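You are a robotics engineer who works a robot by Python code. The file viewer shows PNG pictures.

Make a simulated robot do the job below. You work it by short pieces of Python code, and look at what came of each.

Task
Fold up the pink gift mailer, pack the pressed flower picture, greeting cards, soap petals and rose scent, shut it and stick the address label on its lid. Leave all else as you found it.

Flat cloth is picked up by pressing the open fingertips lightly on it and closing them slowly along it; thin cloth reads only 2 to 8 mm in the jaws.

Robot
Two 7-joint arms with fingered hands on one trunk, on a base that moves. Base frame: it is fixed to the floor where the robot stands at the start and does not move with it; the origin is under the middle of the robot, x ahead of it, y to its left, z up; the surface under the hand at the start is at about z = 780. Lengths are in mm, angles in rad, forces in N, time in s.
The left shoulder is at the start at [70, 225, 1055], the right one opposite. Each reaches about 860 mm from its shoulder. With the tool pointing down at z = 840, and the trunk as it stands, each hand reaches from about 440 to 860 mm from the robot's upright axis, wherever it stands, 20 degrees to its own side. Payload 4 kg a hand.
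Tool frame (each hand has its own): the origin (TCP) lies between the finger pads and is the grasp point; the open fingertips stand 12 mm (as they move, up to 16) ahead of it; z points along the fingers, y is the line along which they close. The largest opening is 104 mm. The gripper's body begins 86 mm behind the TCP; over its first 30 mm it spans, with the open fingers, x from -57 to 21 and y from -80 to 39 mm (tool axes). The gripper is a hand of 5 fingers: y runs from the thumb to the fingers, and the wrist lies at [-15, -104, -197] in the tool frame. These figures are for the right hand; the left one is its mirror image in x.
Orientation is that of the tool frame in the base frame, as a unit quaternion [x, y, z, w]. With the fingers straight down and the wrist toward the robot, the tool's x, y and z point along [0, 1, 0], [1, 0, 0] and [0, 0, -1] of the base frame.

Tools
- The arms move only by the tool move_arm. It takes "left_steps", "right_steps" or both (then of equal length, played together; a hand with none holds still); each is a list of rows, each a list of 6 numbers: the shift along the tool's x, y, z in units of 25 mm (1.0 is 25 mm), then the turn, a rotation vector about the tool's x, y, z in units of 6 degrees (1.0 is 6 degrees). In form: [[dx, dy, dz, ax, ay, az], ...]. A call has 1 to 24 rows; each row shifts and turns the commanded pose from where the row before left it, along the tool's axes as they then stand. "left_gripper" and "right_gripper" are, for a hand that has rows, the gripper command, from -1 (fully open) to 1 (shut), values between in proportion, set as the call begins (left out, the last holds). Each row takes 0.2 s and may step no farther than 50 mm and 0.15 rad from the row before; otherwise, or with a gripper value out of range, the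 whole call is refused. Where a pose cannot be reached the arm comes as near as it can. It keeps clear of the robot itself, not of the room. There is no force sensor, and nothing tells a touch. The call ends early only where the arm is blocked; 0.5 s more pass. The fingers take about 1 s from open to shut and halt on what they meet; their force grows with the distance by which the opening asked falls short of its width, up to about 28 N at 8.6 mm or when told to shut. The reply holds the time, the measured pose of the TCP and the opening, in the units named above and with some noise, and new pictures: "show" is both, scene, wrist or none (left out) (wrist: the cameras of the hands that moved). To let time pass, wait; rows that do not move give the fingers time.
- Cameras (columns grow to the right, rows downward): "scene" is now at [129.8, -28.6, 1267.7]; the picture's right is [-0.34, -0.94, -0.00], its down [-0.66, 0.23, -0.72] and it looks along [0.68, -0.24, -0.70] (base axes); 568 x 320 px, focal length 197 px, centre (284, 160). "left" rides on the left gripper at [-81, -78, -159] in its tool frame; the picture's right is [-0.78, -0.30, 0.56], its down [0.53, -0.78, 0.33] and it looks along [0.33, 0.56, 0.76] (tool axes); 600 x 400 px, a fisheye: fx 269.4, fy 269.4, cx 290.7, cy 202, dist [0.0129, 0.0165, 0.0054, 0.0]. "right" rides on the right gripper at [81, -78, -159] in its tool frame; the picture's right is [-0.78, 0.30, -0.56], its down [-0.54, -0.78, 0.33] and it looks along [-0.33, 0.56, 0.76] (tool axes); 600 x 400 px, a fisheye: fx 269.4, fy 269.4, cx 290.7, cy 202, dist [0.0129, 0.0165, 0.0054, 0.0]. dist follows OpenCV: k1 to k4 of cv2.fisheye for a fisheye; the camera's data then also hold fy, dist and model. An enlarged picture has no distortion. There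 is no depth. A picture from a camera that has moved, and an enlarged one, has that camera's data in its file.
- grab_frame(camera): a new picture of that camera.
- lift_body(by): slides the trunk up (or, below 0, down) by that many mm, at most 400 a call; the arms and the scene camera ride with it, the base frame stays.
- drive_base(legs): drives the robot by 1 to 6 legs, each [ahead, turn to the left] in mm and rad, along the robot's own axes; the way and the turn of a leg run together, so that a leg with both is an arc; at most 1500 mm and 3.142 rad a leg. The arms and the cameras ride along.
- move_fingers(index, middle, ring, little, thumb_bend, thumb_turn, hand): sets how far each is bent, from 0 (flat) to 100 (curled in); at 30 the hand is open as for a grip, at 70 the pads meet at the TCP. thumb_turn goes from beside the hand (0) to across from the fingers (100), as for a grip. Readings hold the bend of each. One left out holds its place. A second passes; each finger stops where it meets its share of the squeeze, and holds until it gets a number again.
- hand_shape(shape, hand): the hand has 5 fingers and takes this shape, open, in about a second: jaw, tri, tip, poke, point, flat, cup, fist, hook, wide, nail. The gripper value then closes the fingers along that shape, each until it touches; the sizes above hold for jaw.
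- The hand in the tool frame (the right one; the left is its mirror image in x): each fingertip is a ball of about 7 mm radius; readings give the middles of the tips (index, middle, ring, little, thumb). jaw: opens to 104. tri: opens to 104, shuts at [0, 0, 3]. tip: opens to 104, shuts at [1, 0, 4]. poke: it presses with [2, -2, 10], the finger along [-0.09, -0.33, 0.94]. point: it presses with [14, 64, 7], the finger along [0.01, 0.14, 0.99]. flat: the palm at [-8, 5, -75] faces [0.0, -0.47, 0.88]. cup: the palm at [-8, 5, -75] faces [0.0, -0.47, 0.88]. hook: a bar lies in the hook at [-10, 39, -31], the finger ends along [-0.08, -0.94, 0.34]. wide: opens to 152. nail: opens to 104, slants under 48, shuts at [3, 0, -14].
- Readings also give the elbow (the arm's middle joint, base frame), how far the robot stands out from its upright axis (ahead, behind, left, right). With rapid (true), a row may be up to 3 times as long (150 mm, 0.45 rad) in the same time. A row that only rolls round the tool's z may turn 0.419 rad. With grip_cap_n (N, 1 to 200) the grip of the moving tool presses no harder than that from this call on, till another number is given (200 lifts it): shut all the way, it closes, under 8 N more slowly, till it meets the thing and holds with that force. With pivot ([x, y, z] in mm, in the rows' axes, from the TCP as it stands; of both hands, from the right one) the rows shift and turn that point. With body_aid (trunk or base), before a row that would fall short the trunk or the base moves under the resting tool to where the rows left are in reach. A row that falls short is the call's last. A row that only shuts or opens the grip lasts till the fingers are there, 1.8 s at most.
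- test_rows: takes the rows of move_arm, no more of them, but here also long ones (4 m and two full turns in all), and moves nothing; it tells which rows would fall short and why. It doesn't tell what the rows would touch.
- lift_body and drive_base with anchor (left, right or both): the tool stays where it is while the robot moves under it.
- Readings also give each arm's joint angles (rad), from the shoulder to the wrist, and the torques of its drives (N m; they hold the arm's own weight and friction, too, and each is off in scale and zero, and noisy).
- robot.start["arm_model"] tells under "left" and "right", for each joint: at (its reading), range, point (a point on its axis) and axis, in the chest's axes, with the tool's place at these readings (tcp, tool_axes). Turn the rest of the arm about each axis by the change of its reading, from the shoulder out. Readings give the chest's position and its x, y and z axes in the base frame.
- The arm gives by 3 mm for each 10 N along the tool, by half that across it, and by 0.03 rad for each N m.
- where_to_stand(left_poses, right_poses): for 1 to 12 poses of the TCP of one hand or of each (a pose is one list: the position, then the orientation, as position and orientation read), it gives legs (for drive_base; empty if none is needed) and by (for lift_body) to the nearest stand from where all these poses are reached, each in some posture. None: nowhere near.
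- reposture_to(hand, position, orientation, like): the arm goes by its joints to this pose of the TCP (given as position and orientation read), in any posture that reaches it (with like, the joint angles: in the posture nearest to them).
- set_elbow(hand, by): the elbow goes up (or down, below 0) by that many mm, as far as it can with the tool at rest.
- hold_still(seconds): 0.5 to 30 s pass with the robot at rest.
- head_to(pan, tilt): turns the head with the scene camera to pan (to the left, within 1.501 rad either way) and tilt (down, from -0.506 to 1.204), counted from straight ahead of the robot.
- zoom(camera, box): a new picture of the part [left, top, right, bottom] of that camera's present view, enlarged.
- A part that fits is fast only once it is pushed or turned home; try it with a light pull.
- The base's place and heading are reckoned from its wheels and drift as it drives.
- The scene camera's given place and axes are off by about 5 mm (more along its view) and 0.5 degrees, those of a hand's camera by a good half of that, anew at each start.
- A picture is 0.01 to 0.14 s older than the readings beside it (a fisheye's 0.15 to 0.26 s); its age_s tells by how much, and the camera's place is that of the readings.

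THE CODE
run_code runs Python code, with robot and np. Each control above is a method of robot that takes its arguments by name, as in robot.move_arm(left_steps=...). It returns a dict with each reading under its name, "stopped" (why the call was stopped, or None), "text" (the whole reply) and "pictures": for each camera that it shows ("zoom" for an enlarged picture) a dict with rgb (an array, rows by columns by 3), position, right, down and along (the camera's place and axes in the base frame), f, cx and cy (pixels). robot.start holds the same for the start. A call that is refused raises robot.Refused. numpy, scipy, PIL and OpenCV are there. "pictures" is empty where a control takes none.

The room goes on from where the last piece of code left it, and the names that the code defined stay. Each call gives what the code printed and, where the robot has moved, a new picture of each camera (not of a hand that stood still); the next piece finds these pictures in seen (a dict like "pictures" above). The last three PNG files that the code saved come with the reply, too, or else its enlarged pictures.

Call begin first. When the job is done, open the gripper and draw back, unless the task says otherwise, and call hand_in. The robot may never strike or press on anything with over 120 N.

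Request:
begin()

```text
The code runs in /workdir/runs/start0.
time: 0.0
left_position: [609.6, 41.9, 1037.7]
left_orientation: [0.707, 0.707, 0.0, -0.001]
left_opening: 103.9
left_shape: jaw
left_bend: [30.0, 30.0, 30.0, 30.0, 30.0, 97.0]
left_fingertips: [[-6.4, 57.4, 3.9], [11.2, 59.3, 3.7], [28.3, 60.2, 0.6], [43.2, 57.4, -19.2], [-0.1, -59.0, 1.1]]
left_joint angles: [1.386, 0.082, -0.66, 1.477, 0.534, -2.011, 0.726]
left_joint torques: [16.19, -2.19, 2.23, 2.45, -0.56, 0.58, 0.04]
left_elbow: [397.3, 239.1, 1008.4]
right_position: [482.6, -399.5, 980.5]
right_orientation: [0.707, 0.707, 0.0, -0.001]
right_opening: 103.6
right_shape: jaw
right_bend: [30.0, 30.0, 30.0, 30.0, 30.0, 97.0]
right_fingertips: [[6.2, 58.6, 3.4], [-10.7, 59.7, 4.0], [-28.1, 59.1, 0.0], [-43.3, 57.0, -19.1], [0.0, -59.1, 2.7]]
right_joint angles: [0.864, 1.33, -0.34, 1.993, -1.833, 1.564, -2.653]
right_joint torques: [6.84, 11.22, 8.82, -0.06, -0.31, -0.51, 0.06]
right_elbow: [146.4, -543.3, 1012.3]
trunk travel left (down, up): [-550.0, 390.0]
robot x, y, heading: [-0.7, -0.2, -0.003]
stands out: [685.0, 270.0, 310.0, 618.0]
chest position: [0.4, 0.4, 1054.4]
chest axes: [[1.0, 0.0, -0.0002], [0.0, 1.0, 0.0002], [0.0002, -0.0002, 1.0]]
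head pan, tilt: [-0.342, 0.771]
at 0 s; pictures: scene, right, left
```

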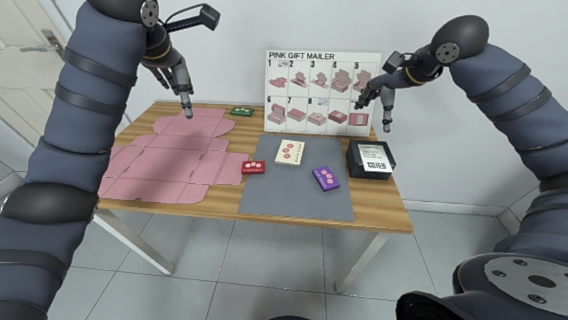

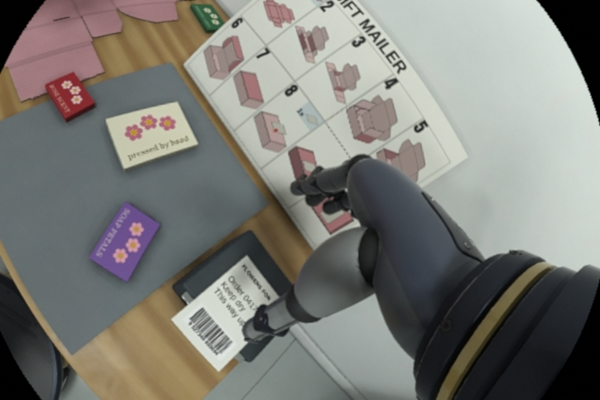

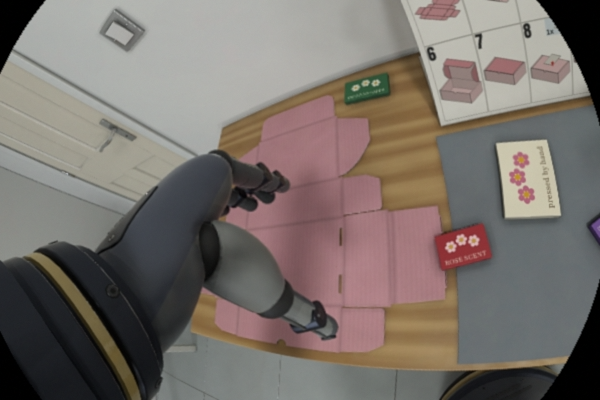

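```python
from PIL import Image
import os
def save(p,name):
    Image.fromarray(p['rgb'] if isinstance(p,dict) else p).save(name)
print(robot.start.keys())
print(robot.start['arm_model'])
r=robot.zoom(camera='scene',box=[255,45,395,140]); save(r['pictures']['zoom'],'a.png'); print(r['pictures']['zoom']['rgb'].shape)
r=robot.zoom(camera='scene',box=[85,95,275,215]); save(r['pictures']['zoom'],'b.png')
r=robot.zoom(camera='scene',box=[225,120,415,230]); save(r['pictures']['zoom'],'c.png')
print(r['text'])
```

```text
dict_keys(['stopped', 'text', 'time', 'left_position', 'left_orientation', 'left_opening', 'left_shape', 'left_bend', 'left_fingertips', 'left_joint angles', 'left_joint torques', 'left_elbow', 'right_position', 'right_orientation', 'right_opening', 'right_shape', 'right_bend', 'right_fingertips', 'right_joint angles', 'right_joint torques', 'right_elbow', 'trunk travel left (down, up)', 'robot x, y, heading', 'stands out', 'chest position', 'chest axes', 'head pan, tilt', 'pictures', 'arm_model'])
{'left': {'at': [1.38632, 0.08133, -0.66008, 1.47637, 0.53407, -2.0101, 0.72606], 'range': [[-1.15192, 2.96706], [-0.40143, 2.56563], [-2.56563, 2.56563], [0.03491, 2.51327], [-2.86234, 2.86234], [-2.00713, 2.00713], [-3.00197, 3.00197]], 'point': [[69.8, 155.2, 0.1], [69.8, 225.2, 0.0], [166.8, 233.2, -18.0], [397.0, 239.7, -44.9], [444.5, 182.9, 24.1], [504.6, 56.3, 181.6], [537.7, 56.3, 137.7]], 'axis': [[0.0, -1.0, 0.0002], [0.1832, 0.0002, 0.9831], [-0.9798, -0.0812, 0.1826], [-0.0493, -0.7874, -0.6145], [-0.2851, 0.6007, -0.7469], [-0.5296, -0.7482, -0.3996], [-0.6018, -0.0006, 0.7987]], 'slides': [False, False, False, False, False, False, False], 'tcp': [609.0, 41.4, -15.7], 'tool_axes': [[-0.0008, 1.0, 0.0001], [1.0, 0.0008, 0.0], [0.0, 0.0001, -1.0]]}, 'right':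 {'at': [0.86359, 1.32907, -0.34016, 1.99264, -1.83294, 1.56382, -2.6522], 'range': [[-1.15192, 2.96706], [-0.40143, 2.56563], [-2.56563, 2.56563], [0.03491, 2.51327], [-2.86234, 2.86234], [-2.00713, 2.00713], [-3.00197, 3.00197]], 'point': [[69.8, -154.8, 0.1], [69.8, -224.8, 0.1], [87.8, -320.9, -15.3], [147.0, -543.6, -41.0], [227.7, -514.0, 12.4], [377.1, -414.9, 123.2], [410.3, -414.9, 79.3]], 'axis': [[0.0, -1.0, 0.0002], [-0.6496, -0.0001, -0.7603], [0.182, -0.971, -0.1553], [-0.4792, -0.2255, 0.8482], [0.7089, 0.4704, 0.5255], [-0.3757, 0.8824, -0.2832], [0.6019, 0.0, -0.7985]], 'slides': [False, False, False, False, False, False, False], 'tcp': [481.6, -399.9, -74.0], 'tool_axes': [[-0.0002, 1.0, -0.0002], [1.0, 0.0002, 0.0002], [0.0002, -0.0002, -1.0]]}}
(320, 568, 3)
2.91 times; it has an f, cx and cy of its own
at 0 s; pictures: a.png, b.png, c.png
```

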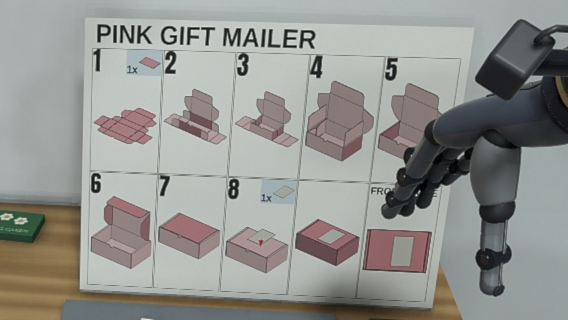

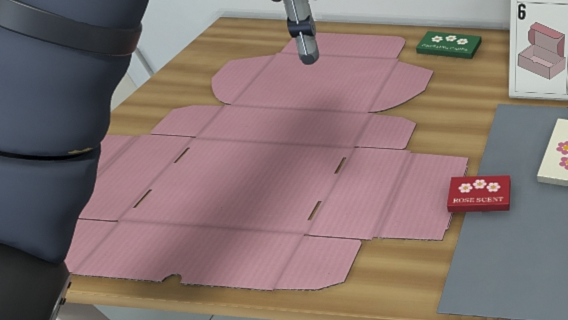

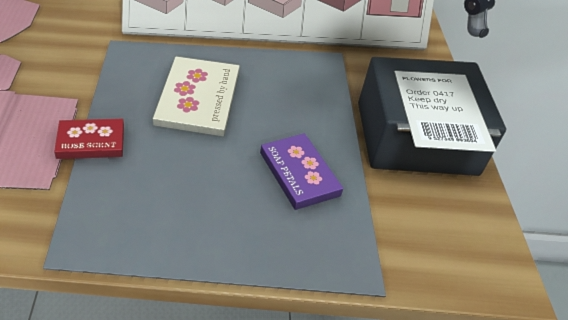

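```python
def zs(cam,box,name,scale=2):
    r=robot.zoom(camera=cam,box=box); p=r['pictures']['zoom']
    im=Image.fromarray(p['rgb']); 
    if scale!=1: im=im.resize((im.width*scale,im.height*scale),Image.LANCZOS)
    im.save(name); return p
zs('scene',[264,58,324,98],'a.png')
zs('scene',[310,58,375,98],'b.png')
zs('scene',[264,95,374,137],'c.png')
```

```text
at 0 s; pictures: a.png, b.png, c.png
```

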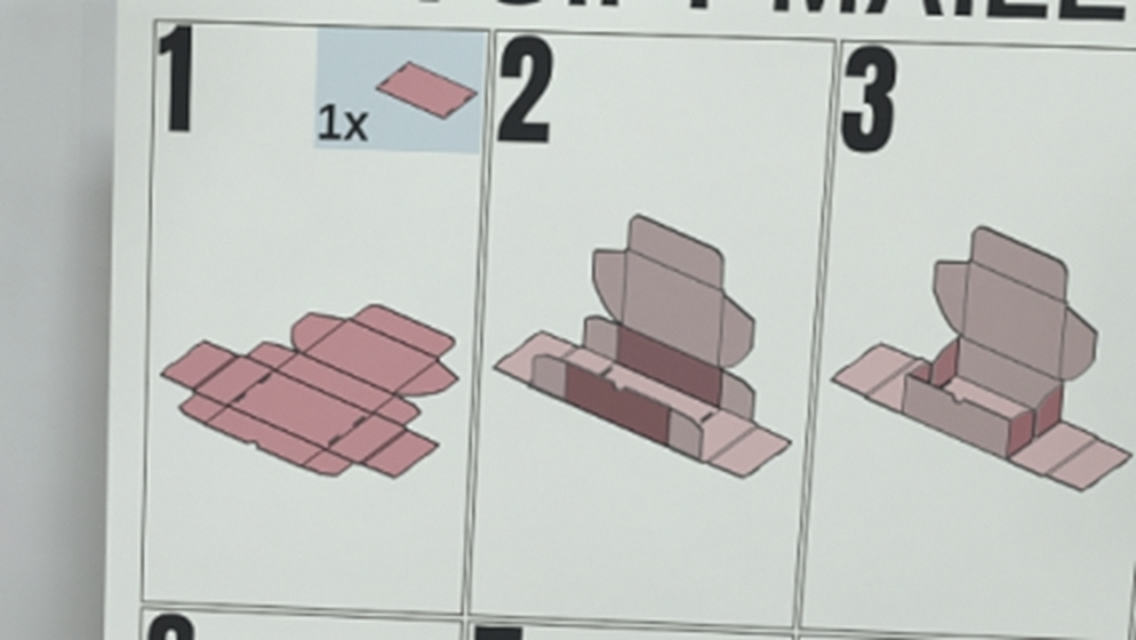

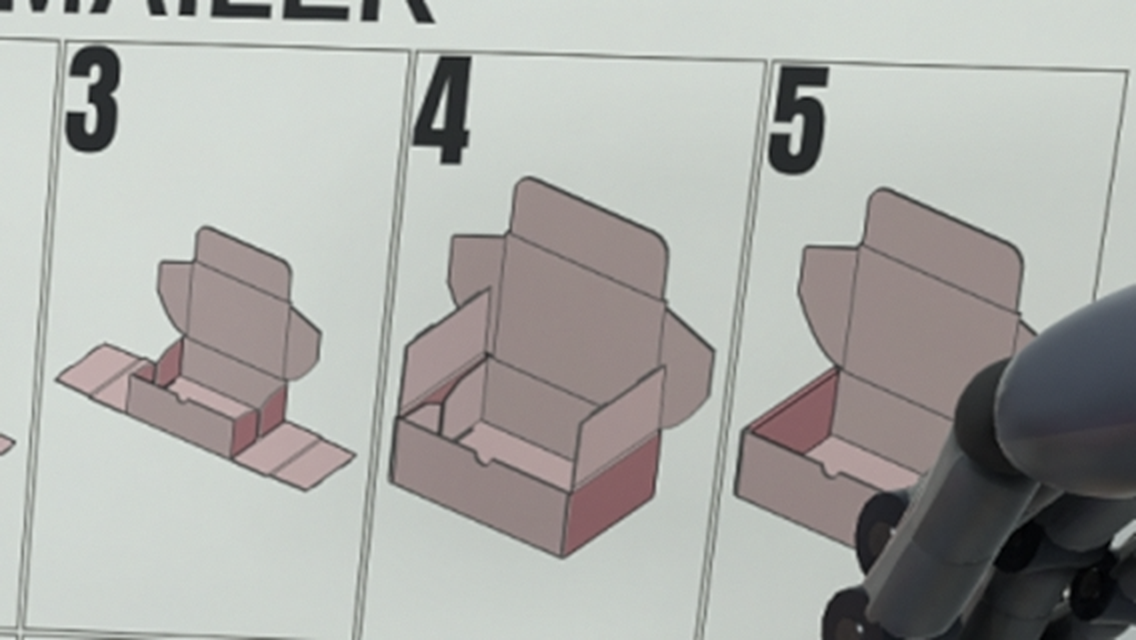

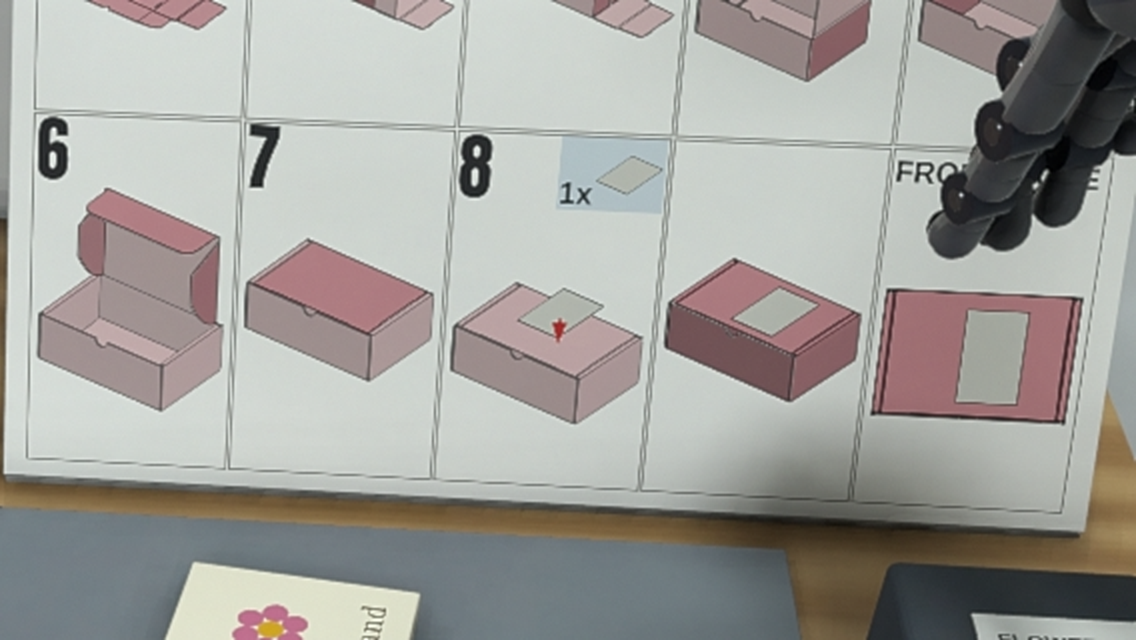

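```python
import cv2, time
from scipy.spatial.transform import Rotation as Rot, Slerp
from PIL import ImageDraw
np.set_printoptions(precision=1,suppress=True,linewidth=160)
def camR(p): return np.array([p['right'],p['down'],p['along']],float)
def isfish(p): return p.get('dist') is not None and 'fish' in str(p.get('model','')).lower()
def proj(p,P):
    P=np.asarray(P,float); c=(P-np.array(p['position']))@camR(p).T
    if isfish(p):
        r=np.hypot(c[...,0],c[...,1]); th=np.arctan2(r,c[...,2]); k=p['dist']
        td=th*(1+k[0]*th**2+k[1]*th**4+k[2]*th**6+k[3]*th**8)
        s=td/np.maximum(r,1e-9)
        return np.stack([p['f']*c[...,0]*s+p['cx'],p.get('fy',p['f'])*c[...,1]*s+p['cy']],-1)
    z=np.where(c[...,2]>1,c[...,2],1e-3)
    return np.stack([p['f']*c[...,0]/z+p['cx'],p['f']*c[...,1]/z+p['cy']],-1)
def ray(p,u,v):
    x=(u-p['cx'])/p['f']; y=(v-p['cy'])/p.get('fy',p['f']) if isfish(p) else (v-p['cy'])/p['f']
    if isfish(p):
        td=np.hypot(x,y); th=td; k=p['dist']
        for i in range(20): th=td/(1+k[0]*th**2+k[1]*th**4+k[2]*th**6+k[3]*th**8)
        d=np.array([x/td*np.sin(th),y/td*np.sin(th),np.cos(th)])
    else: d=np.array([x,y,1.])
    d=d@camR(p); return np.array(p['position'],float),d/np.linalg.norm(d)
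def onz(p,u,v,z):
    o,d=ray(p,u,v); return o+d*(z-o[2])/d[2]
def onplane(p,u,v,P0,n):
    o,d=ray(p,u,v); n=np.array(n,float); return o+d*((np.array(P0)-o)@n)/(d@n)
def tri(obs):
    A=np.zeros((3,3));b=np.zeros(3);rs=[]
    for p,u,v in obs:
        o,d=ray(p,u,v);M=np.eye(3)-np.outer(d,d);A+=M;b+=M@o;rs.append((o,M))
    X=np.linalg.solve(A,b); return X,[round(float(np.linalg.norm(M@(X-o))),1) for o,M in rs]
def ortho(p,xr,yr,z,s=2,grid=50,name=None):
    xs=np.arange(xr[1],xr[0],-1/s); ys=np.arange(yr[1],yr[0],-1/s)
    X,Y=np.meshgrid(xs,ys,indexing='ij'); P=np.stack([X,Y,np.full_like(X,z)],-1)
    uv=proj(p,P).astype(np.float32)
    im=cv2.remap(p['rgb'],uv[...,0],uv[...,1],cv2.INTER_CUBIC)
    I=Image.fromarray(im); d=ImageDraw.Draw(I)
    if grid:
        for x in range(int(np.ceil(xr[0]/grid))*grid,int(xr[1]),grid):
            d.text((0,(xr[1]-x)*s),str(x),fill=(0,0,255))
            for y in range(int(np.ceil(yr[0]/grid))*grid,int(yr[1]),grid):
                u=(yr[1]-y)*s;v=(xr[1]-x)*s; d.line([u-3,v,u+3,v],fill=(0,0,255)); d.line([u,v-3,u,v+3],fill=(0,0,255))
        for y in range(int(np.ceil(yr[0]/grid))*grid,int(yr[1]),grid): d.text(((yr[1]-y)*s,0),str(y),fill=(0,0,255))
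    if name: I.save(name)
    return I
for k,p in robot.start['pictures'].items(): print(k,{a:b for a,b in p.items() if a!='rgb'})
p=robot.zoom(camera='scene',box=[85,95,275,215])['pictures']['zoom']
print({a:b for a,b in p.items() if a!='rgb'})
ortho(p,(330,900),(-200,400),780,s=1.6,name='a.png')
ortho(robot.start['pictures']['left'],(330,900),(-200,400),780,s=1.6,name='b.png')
ortho(robot.start['pictures']['scene'],(250,950),(-600,450),780,s=1.0,name='c.png')
```

```text
scene {'position': array([ 129.8,  -28.6, 1267.7]), 'right': array([-0.3, -0.9, -0. ]), 'down': array([-0.7,  0.2, -0.7]), 'along': array([ 0.7, -0.2, -0.7]), 'f': 197.1, 'cx': 284.0, 'cy': 160.0, 'age_s': 0.045}
right {'position': array([ 404.5, -320.1, 1140.3]), 'right': array([ 0.3, -0.8,  0.6]), 'down': array([-0.8, -0.5, -0.3]), 'along': array([ 0.6, -0.3, -0.8]), 'f': 269.4, 'cx': 290.7, 'cy': 202.0, 'fy': 269.4, 'dist': array([0., 0., 0., 0.]), 'model': 'fisheye', 'age_s': 0.153}
left {'position': array([ 530. ,  -40.2, 1197.4]), 'right': array([-0.3, -0.8, -0.6]), 'down': array([-0.8,  0.5, -0.3]), 'along': array([ 0.6,  0.3, -0.8]), 'f': 269.4, 'cx': 290.7, 'cy': 202.0, 'fy': 269.4, 'dist': array([0., 0., 0., 0.]), 'model': 'fisheye', 'age_s': 0.238}
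{'position': array([ 129.8,  -28.6, 1267.7]), 'right': array([-0.3, -0.9, -0. ]), 'down': array([-0.7,  0.2, -0.7]), 'along': array([ 0.7, -0.2, -0.7]), 'f': 525.6, 'cx': 561.3, 'cy': 173.3, 'age_s': 0.045}
at 0 s; pictures: a.png, b.png, c.png
```

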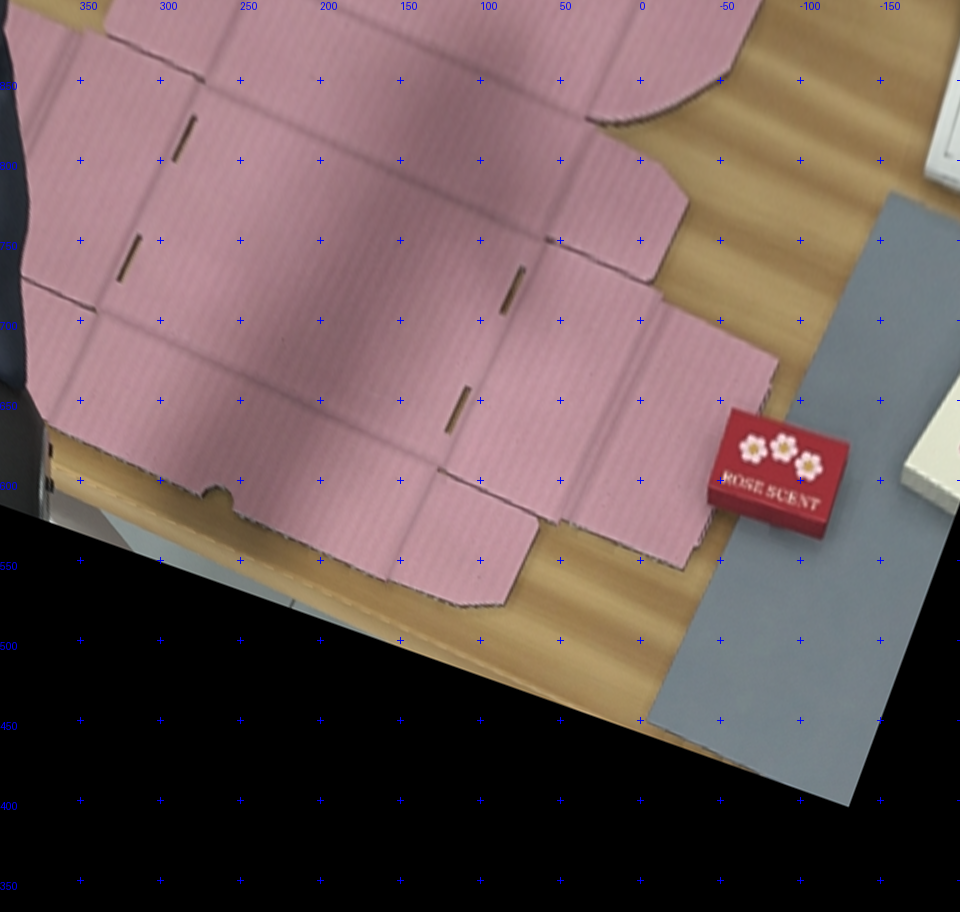

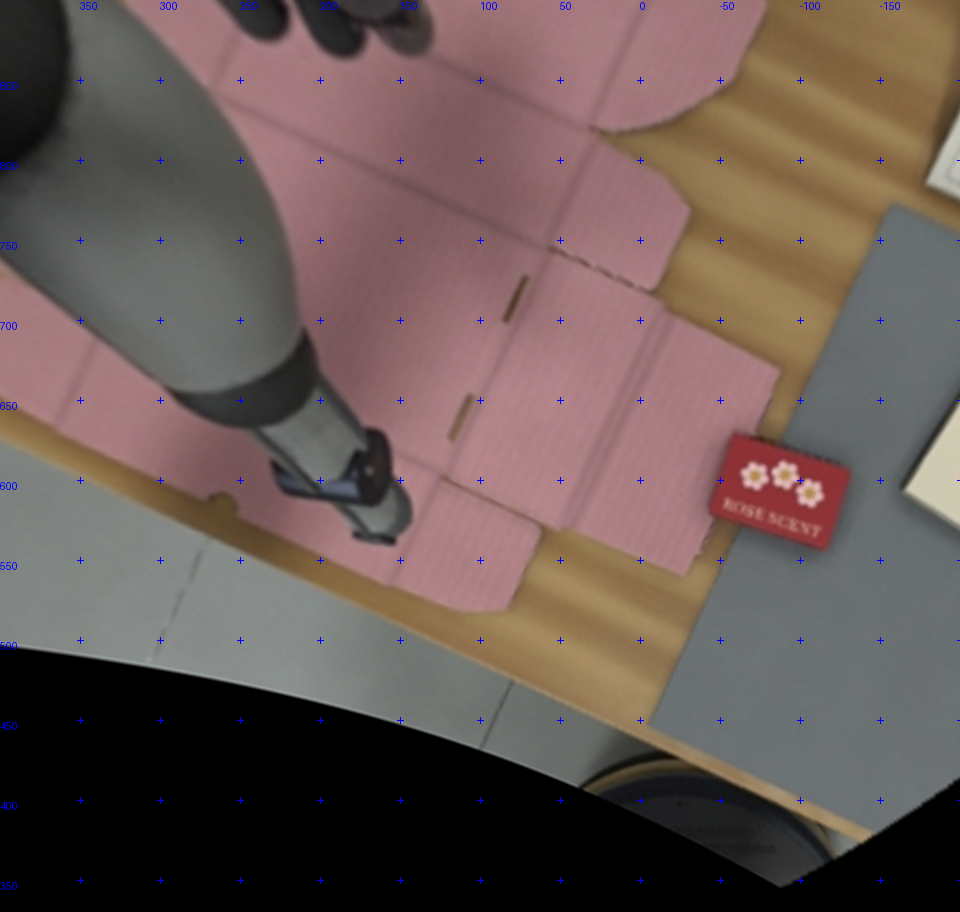

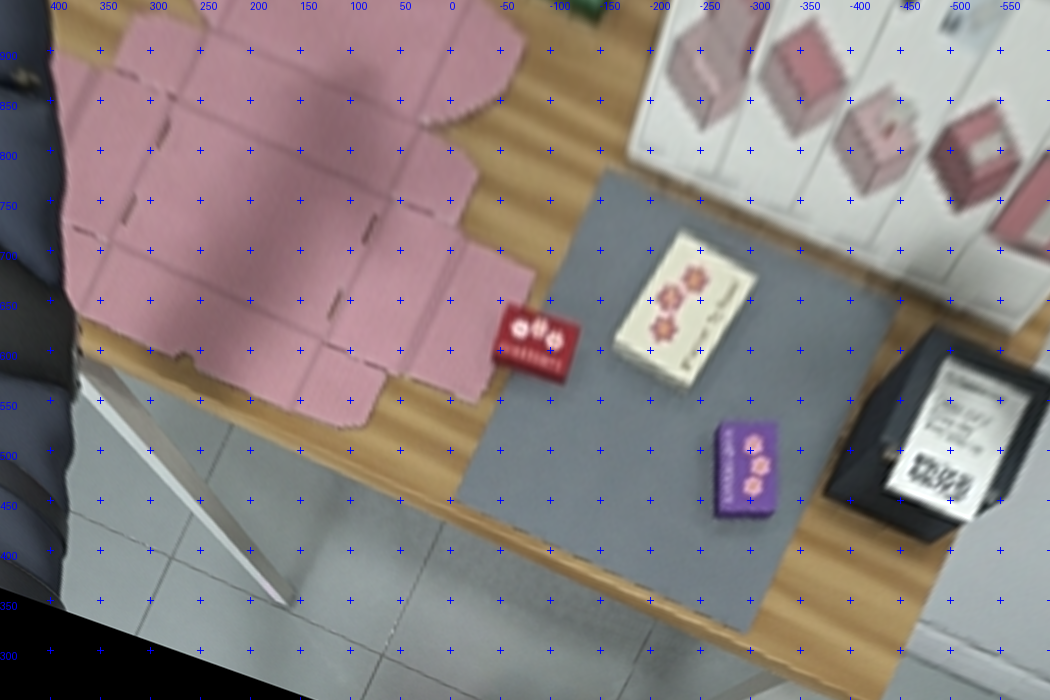

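```python
r=robot.head_to(pan=0.5,tilt=0.8); save(r['pictures']['scene'],'a.png'); pA=r['pictures']['scene']
r=robot.head_to(pan=1.3,tilt=1.0); save(r['pictures']['scene'],'b.png')
r=robot.head_to(pan=0.0,tilt=1.2); save(r['pictures']['scene'],'c.png')
print(r['text'])
```

```text
time: 5.0
left_position: [609.6, 41.9, 1037.7]
left_orientation: [0.707, 0.707, 0.0, -0.001]
left_opening: 103.9
left_shape: jaw
left_bend: [30.0, 30.0, 30.0, 30.0, 30.0, 97.0]
left_fingertips: [[-6.4, 57.4, 3.9], [11.2, 59.3, 3.7], [28.3, 60.2, 0.6], [43.2, 57.4, -19.2], [-0.1, -59.0, 1.1]]
left_joint angles: [1.386, 0.082, -0.66, 1.477, 0.534, -2.011, 0.726]
left_joint torques: [16.43, -2.13, 2.26, 2.7, -0.54, 0.57, 0.06]
left_elbow: [397.3, 239.1, 1008.4]
right_position: [482.5, -399.5, 980.4]
right_orientation: [0.707, 0.707, 0.0, -0.001]
right_opening: 103.6
right_shape: jaw
right_bend: [30.0, 30.0, 30.0, 30.0, 30.0, 97.0]
right_fingertips: [[6.2, 58.6, 3.4], [-10.7, 59.7, 4.0], [-28.1, 59.1, 0.0], [-43.3, 57.0, -19.1], [0.0, -59.1, 2.7]]
right_joint angles: [0.864, 1.33, -0.34, 1.993, -1.833, 1.564, -2.653]
right_joint torques: [6.83, 11.19, 8.72, -0.17, -0.31, -0.5, 0.04]
right_elbow: [146.4, -543.3, 1012.3]
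trunk travel left (down, up): [-550.0, 390.0]
robot x, y, heading: [-0.7, -0.2, -0.003]
stands out: [685.0, 270.0, 310.0, 618.0]
chest position: [0.4, 0.4, 1054.4]
chest axes: [[1.0, 0.0, -0.0002], [0.0, 1.0, 0.0002], [0.0002, -0.0002, 1.0]]
head pan, tilt: [0.0, 1.201]
at 5 s; pictures: scene, a.png, b.png, c.png
```

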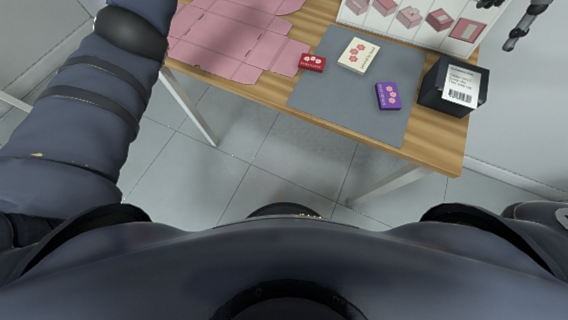

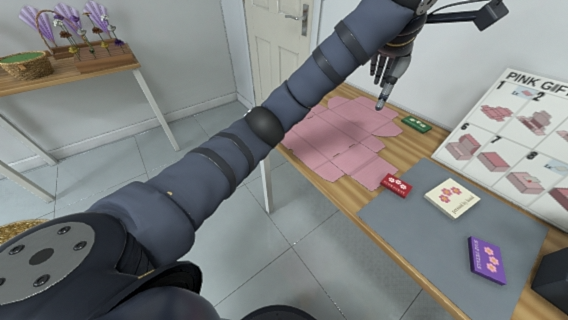

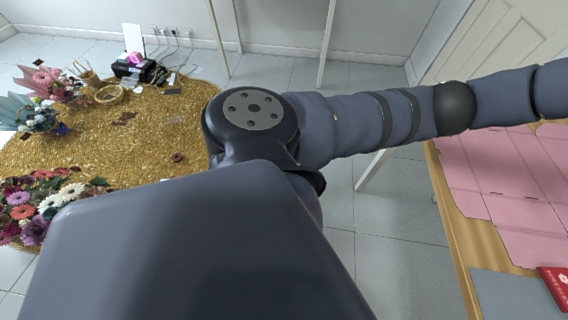

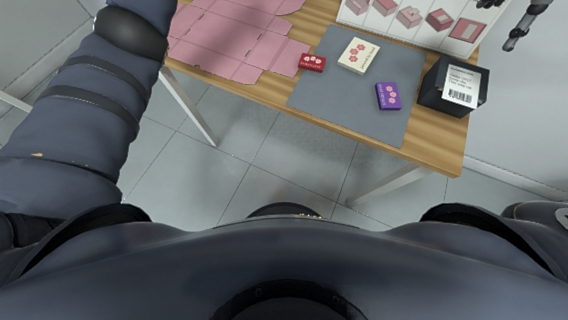

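```python
r=robot.head_to(pan=1.5,tilt=0.8); pB=r['pictures']['scene']; save(pB,'a.png')
ortho(pB,(-1200,1200),(-200,2200),750,s=0.4,grid=200,name='b.png')
ortho(pB,(-1200,1200),(-200,2200),0,s=0.4,grid=200,name='c.png')
```

```text
at 7 s; pictures: scene, a.png, b.png, c.png
```

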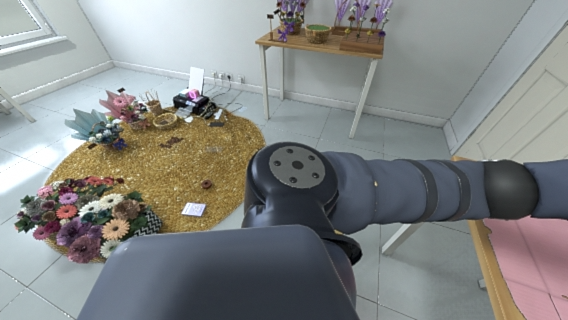

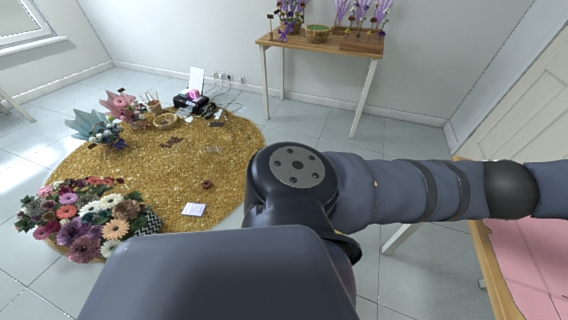

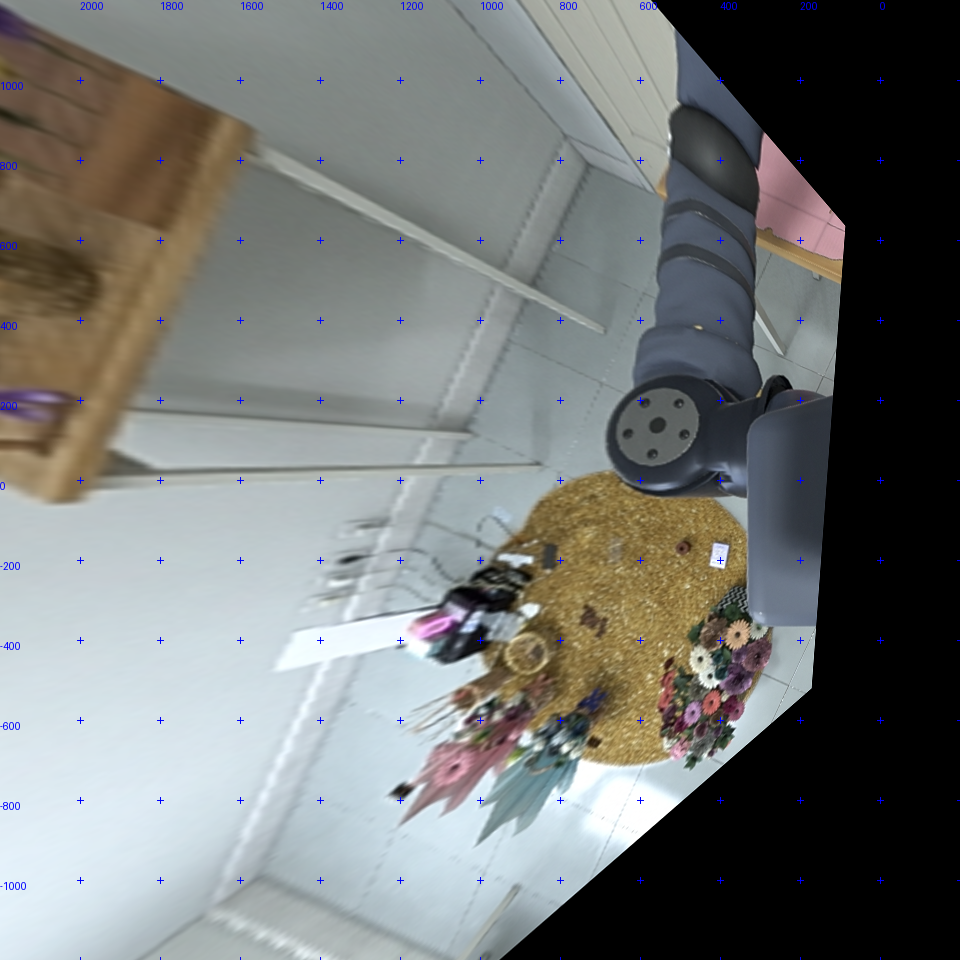

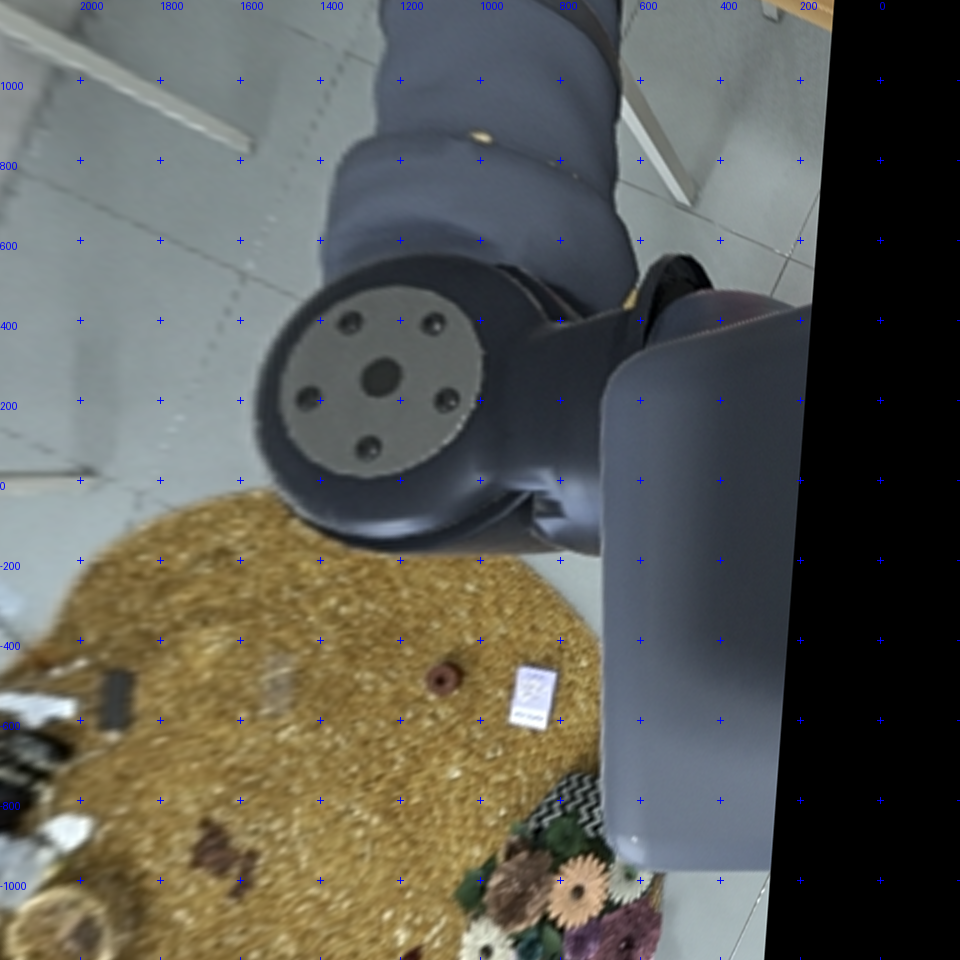

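```python
S={'last':r}
def meas(h,r=None):
    r=r or S['last']; return np.array(r[h+'_position'],float),Rot.from_quat(r[h+'_orientation'])
cmd={h:meas(h) for h in ('left','right')}
def sync(h=None):
    for k in ([h] if h else ['left','right']): cmd[k]=meas(k)
def call(fn,**kw):
    r=getattr(robot,fn)(**kw); 
    if 'left_position' in r: S['last']=r
    if r.get('stopped'): print('STOPPED',fn,r['stopped'])
    return r
def rows_from(start,poses):
    p,R=start; out=[]
    for q,Q in poses:
        d=R.inv().apply(np.asarray(q)-p)/25.; a=(R.inv()*Q).as_rotvec()/np.radians(6)
        out.append([float(x) for x in np.r_[d,a]]); p,R=np.asarray(q,float),Q
    return out
def nsteps(a,b,step,rstep):
    return max(1,int(np.ceil(np.linalg.norm(np.asarray(b[0])-a[0])/step-1e-6)),int(np.ceil((a[1].inv()*b[1]).magnitude()/rstep-1e-6)))
def interp(a,b,n):
    rv=(a[1].inv()*b[1]).as_rotvec()
    return [(a[0]+(np.asarray(b[0])-a[0])*t,a[1]*Rot.from_rotvec(rv*t)) for t in np.arange(1,n+1)/n]
def plan(L=None,R=None,step=30,rstep=0.12):
    W={'left':L,'right':R}; W={k:([v] if isinstance(v,tuple) else v) for k,v in W.items() if v is not None}
    m=max(len(v) for v in W.values())
    cur={k:cmd[k] for k in W}; P={k:[] for k in W}
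    for i in range(m):
        tg={k:W[k][min(i,len(W[k])-1)] for k in W}
        tg={k:(np.asarray(v[0],float),v[1]) for k,v in tg.items()}
        n=max(nsteps(cur[k],tg[k],step,rstep) for k in W)
        for k in W: P[k]+=interp(cur[k],tg[k],n); cur[k]=tg[k]
    return P
def err(h):
    p,Q=meas(h); return p-cmd[h][0],np.degrees((Q*cmd[h][1].inv()).as_rotvec())
def go(L=None,R=None,step=30,rstep=0.12,lg=None,rg=None,quiet=False,**kw):
    P=plan(L,R,step,rstep); n=len(next(iter(P.values())))
    for i in range(0,n,24):
        a=dict(kw)
        for k in P:
            a[k+'_steps']=rows_from(cmd[k],P[k][i:i+24])
        if lg is not None and 'left' in P: a['left_gripper']=lg
        if rg is not None and 'right' in P: a['right_gripper']=rg
        r=call('move_arm',**a)
        for k in P: cmd[k]=P[k][i:i+24][-1]
        if r.get('stopped'):
            print(r['text'][:600])
            for k in P: print(k,'err',*err(k)); sync(k)
            raise RuntimeError('stopped')
    if not quiet:
        for k in P: print(k,'at',meas(k)[0],'err',*err(k),'open',r[k+'_opening'])
    return r
def test(L=None,R=None):
    a={}
    for k,v in (('left',L),('right',R)):
        if v is not None: a[k+'_steps']=rows_from(cmd[k],[v] if isinstance(v,tuple) else v)
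    r=robot.test_rows(**a); return r['text']
DOWN=Rot.from_matrix(np.array([[0,1,0],[1,0,0],[0,0,-1.]]).T)
print(test(L=([480,330,1000],DOWN)))
r=call('reposture_to',hand='left',position=[480,380,1000],orientation=list(DOWN.as_quat()),like=[0.864,1.33,-0.34,1.993,-1.833,1.564,-2.653]) if False else None
```

```text
every row is in reach
left fingertips at the last pose, as now bent (base frame): [[537.0, 323.0, 998.0], [538.0, 340.0, 997.0], [539.0, 357.0, 1001.0], [536.0, 372.0, 1020.0], [420.0, 329.0, 999.0]]
at 7 s; pictures: scene
```

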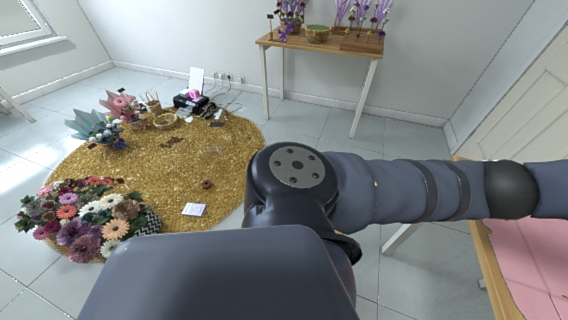

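```python
from scipy.optimize import least_squares
AM=robot.start['arm_model']
def fk(h,q,full=False):
    m=AM[h]; R=np.eye(3); t=np.zeros(3); pts=[]
    for i in range(7):
        a=np.array(m['axis'][i]); a=a/np.linalg.norm(a); p=np.array(m['point'][i])
        pts.append(R@p+t)
        Ri=Rot.from_rotvec(a*(q[i]-m['at'][i])).as_matrix()
        t=R@(p-Ri@p)+t; R=R@Ri
    P=R@np.array(m['tcp'])+t; Q=R@np.array(m['tool_axes']).T
    return (P,Q,pts) if full else (P,Q)
def chest(r=None):
    r=r or S['last']; return np.array(r['chest position'],float),np.array(r['chest axes'],float).T
def ik(h,P,Q,q0,ch=None,w=0.5):
    c,A=ch or chest(); Pc=A.T@(np.asarray(P)-c); Qc=A.T@Q.as_matrix(); rg=np.array(AM[h]['range'])
    def f(q):
        p,R=fk(h,q); return np.r_[p-Pc,200*Rot.from_matrix(R@Qc.T).as_rotvec(),w*(q-q0)]
    s=least_squares(f,np.clip(q0,rg[:,0]+1e-3,rg[:,1]-1e-3),bounds=(rg[:,0],rg[:,1]))
    return s.x,np.linalg.norm(s.fun[:6])
qr=np.array(AM['right']['at'])
np.set_printoptions(precision=2)
for sg in ([1,1,1,1,1,1,1],[1,1,1,1,1,1,-1],[1,1,1,1,-1,1,-1],[1,1,-1,1,-1,1,-1]):
    P,Q,pts=fk('left',qr*sg,True); print(sg,P,Q.T.ravel(),pts[3])
rng=np.random.default_rng(0)
for h,s in (('left',1),('right',-1)):
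  for i in range(10):
    rg=np.array(AM[h]['range']); q0=rng.uniform(rg[:,0],rg[:,1])
    q,e=ik(h,[520,s*250,860],DOWN,q0,w=0.05)
    if e<1: print(h,q,fk(h,q,True)[2][3])
```

```text
[1, 1, 1, 1, 1, 1, 1] [481.59 400.21 -74.33] [ 0.  1. -0.  1. -0.  0.  0. -0. -1.] [147.07 543.95 -41.28]
[1, 1, 1, 1, 1, 1, -1] [484.16 436.19 -72.4 ] [ 0.66  0.56  0.5   0.72 -0.66 -0.21  0.21  0.5  -0.84] [147.07 543.95 -41.28]
[1, 1, 1, 1, -1, 1, -1] [276.5  526.87 288.75] [-0.22 -0.9   0.38  0.54  0.22  0.81 -0.81  0.38  0.44] [147.07 543.95 -41.28]
[1, 1, -1, 1, -1, 1, -1] [ 36.2  574.72 306.26] [-0.35 -0.89  0.3  -0.09  0.35  0.93 -0.93  0.3  -0.2 ] [137.27 547.14 -32.84]
left [ 2.38  0.88 -2.57  2.12  1.12 -0.79  1.38] [233.9  472.02 146.52]
left [-0.59  2.57  0.25  2.12  1.07 -0.48  1.65] [241.37 400.9  221.37]
left [-0.95  2.13  0.84  2.12 -2.05  0.95 -1.87] [231.56 496.29  98.18]
left [ 1.11  1.06 -1.01  2.12 -2.21  1.44 -2.19] [231.99 504.83 -69.12]
left [ 1.97  1.08 -2.03  2.12 -2.07  1.08 -1.94] [230.55 508.17  58.18]
left [ 0.56  0.26 -0.03  2.12  0.29 -2.01  0.18] [ 255.64  310.64 -259.64]
right [-0.59  2.57  0.25  2.12  1.07 -0.48  1.65] [ 240.97 -400.35  221.83]
right [ 2.08  1.06 -2.17  2.12 -2.06  1.02 -1.91] [ 229.96 -503.7    76.62]
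right [ 0.83  0.92 -0.64  2.12  0.83 -1.61  0.81] [ 234.56 -480.39 -129.56]
right [ 0.7   0.78 -0.44  2.12  0.73 -1.73  0.69] [ 238.43 -450.53 -172.79]
right [ 0.56  0.26 -0.03  2.12  0.29 -2.01  0.18] [ 255.61 -310.53 -259.52]
right [ 0.69 -0.4   0.43  2.12  2.73  1.96  2.53] [ 279.53 -103.61 -224.86]
at 7 s; pictures: none, as the robot has not moved
```

```python
r=call('reposture_to',hand='left',position=[470,370,1020],orientation=list(DOWN.as_quat()),like=list(qr)); sync()
print(r['left_joint angles'],r['left_position'])
go(R=([470,-370,1020],DOWN))
call('head_to',pan=0.0,tilt=0.85)
r=call('drive_base',legs=[[0,np.radians(65)],[470,0],[0,-np.pi/2]]); sync()
print(r['text'])
```

```text
[1.234, 1.311, -0.611, 2.025, -1.772, 1.66, -2.55] [469.8, 371.2, 1020.4]
right at [ 470.2 -369.8 1019.4] err [ 0.2  0.2 -0.6] [-0.08  0.08  0.  ] open 103.9
time: 24.6
left_position: [780.1, 580.1, 1020.1]
left_orientation: [0.833, 0.553, 0.001, -0.001]
left_opening: 103.9
left_shape: jaw
left_bend: [30.0, 30.0, 30.0, 30.0, 30.0, 97.0]
left_fingertips: [[-6.4, 57.4, 3.9], [11.2, 59.3, 3.7], [28.3, 60.2, 0.6], [43.2, 57.4, -19.2], [-0.1, -59.0, 1.1]]
left_joint angles: [1.236, 1.307, -0.611, 2.023, -1.772, 1.663, -2.55]
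left_joint torques: [7.48, 2.86, 3.39, -1.68, -0.46, -0.51, 0.03]
left_elbow: [568.3, 854.6, 1039.2]
right_position: [491.1, -102.1, 1018.5]
right_orientation: [0.834, 0.552, 0.001, 0.0]
right_opening: 103.9
right_shape: jaw
right_bend: [30.0, 30.0, 30.0, 30.0, 30.0, 97.0]
right_fingertips: [[6.2, 58.6, 3.4], [-10.7, 59.7, 4.0], [-28.1, 59.1, 0.0], [-43.3, 57.0, -19.1], [0.0, -59.1, 2.7]]
right_joint angles: [1.052, 1.222, -0.367, 2.028, -1.834, 1.765, -2.576]
right_joint torques: [7.64, 7.01, 7.6, -0.33, -0.4, -0.4, 0.01]
right_elbow: [163.3, -138.3, 1010.6]
trunk travel left (down, up): [-549.0, 391.0]
robot x, y, heading: [202.2, 421.8, -0.399]
stands out: [547.0, 270.0, 616.0, 610.0]
chest position: [203.3, 422.0, 1052.4]
chest axes: [[0.9212, -0.3891, -0.0002], [0.3891, 0.9212, -0.0002], [0.0002, 0.0001, 1.0]]
head pan, tilt: [0.002, 0.85]
at 25 s; pictures: scene, right, left
```

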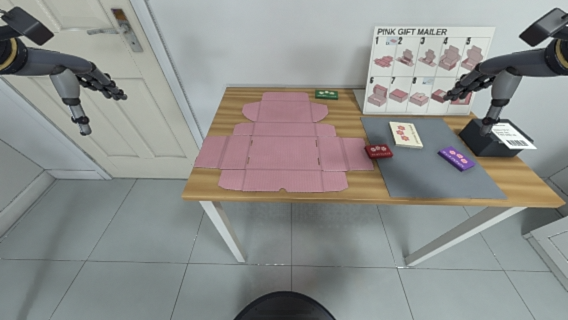

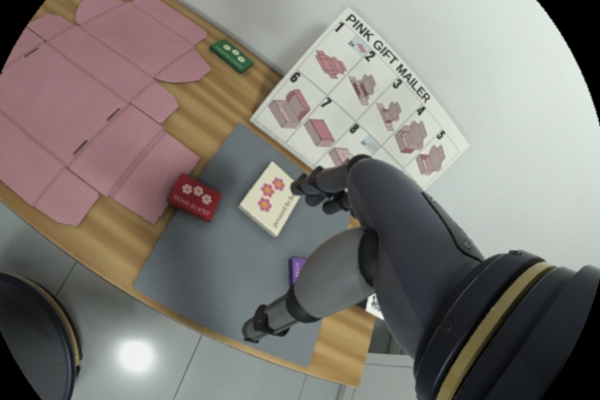

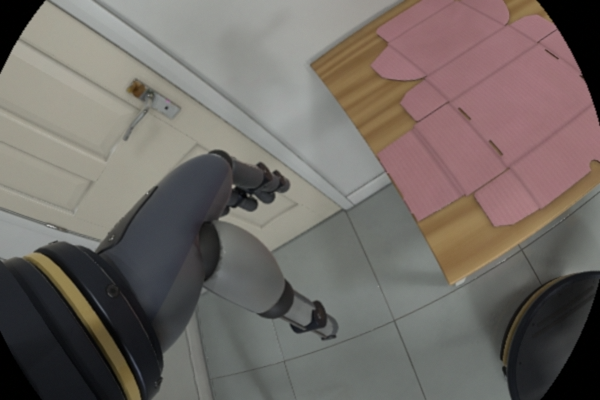

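```python
WF={'p':np.array([202.2,421.8,0.]),'R':Rot.from_euler('z',-0.399)}
def b2w(P): return WF['R'].inv().apply(np.asarray(P,float)-WF['p'])
def w2b(P): return WF['R'].apply(np.asarray(P,float))+WF['p']
def meas(h,r=None):
    r=r or S['last']; return b2w(r[h+'_position']),WF['R'].inv()*Rot.from_quat(r[h+'_orientation'])
def chest(r=None):
    r=r or S['last']; return b2w(r['chest position']),WF['R'].inv().as_matrix()@np.array(r['chest axes'],float).T
def wp(p):
    if p.get('inW'): return p
    q=dict(p); q['position']=b2w(p['position'])
    for k in ('right','down','along'): q[k]=WF['R'].inv().apply(np.array(p[k],float))
    q['inW']=True; return q
def grab(cam): return wp(robot.grab_frame(camera=cam)['pictures'][cam])
def zoom(cam,box): return wp(robot.zoom(camera=cam,box=[float(b) for b in box])['pictures']['zoom'])
def tips(h,r=None):
    r=r or S['last']; p,Q=meas(h,r); return p+Q.apply(np.array(r[h+'_fingertips'],float))
def repost(h,P,Q,like=None):
    a=dict(hand=h,position=[float(x) for x in w2b(P)],orientation=[float(x) for x in (WF['R']*Q).as_quat()])
    if like is not None: a['like']=[float(x) for x in like]
    r=call('reposture_to',**a); sync(h); return r
sync(); print(cmd)
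z1=zoom('scene',[180,80,390,205]); save(z1,'a.png')
ortho(z1,(380,1050),(-330,380),780,s=1.6,name='b.png')
ortho(grab('scene'),(350,1100),(-900,400),780,s=1.0,name='c.png')
```

```text
{'left': (array([ 471.01,  370.38, 1020.1 ]), Rotation.from_matrix(array([[-0.,  1., -0.],
                            [ 1.,  0.,  0.],
                            [ 0., -0., -1.]]))), 'right': (array([ 469.74, -370.51, 1018.5 ]), Rotation.from_matrix(array([[ 0.,  1.,  0.],
                            [ 1., -0.,  0.],
                            [ 0.,  0., -1.]])))}
at 25 s; pictures: a.png, b.png, c.png
```

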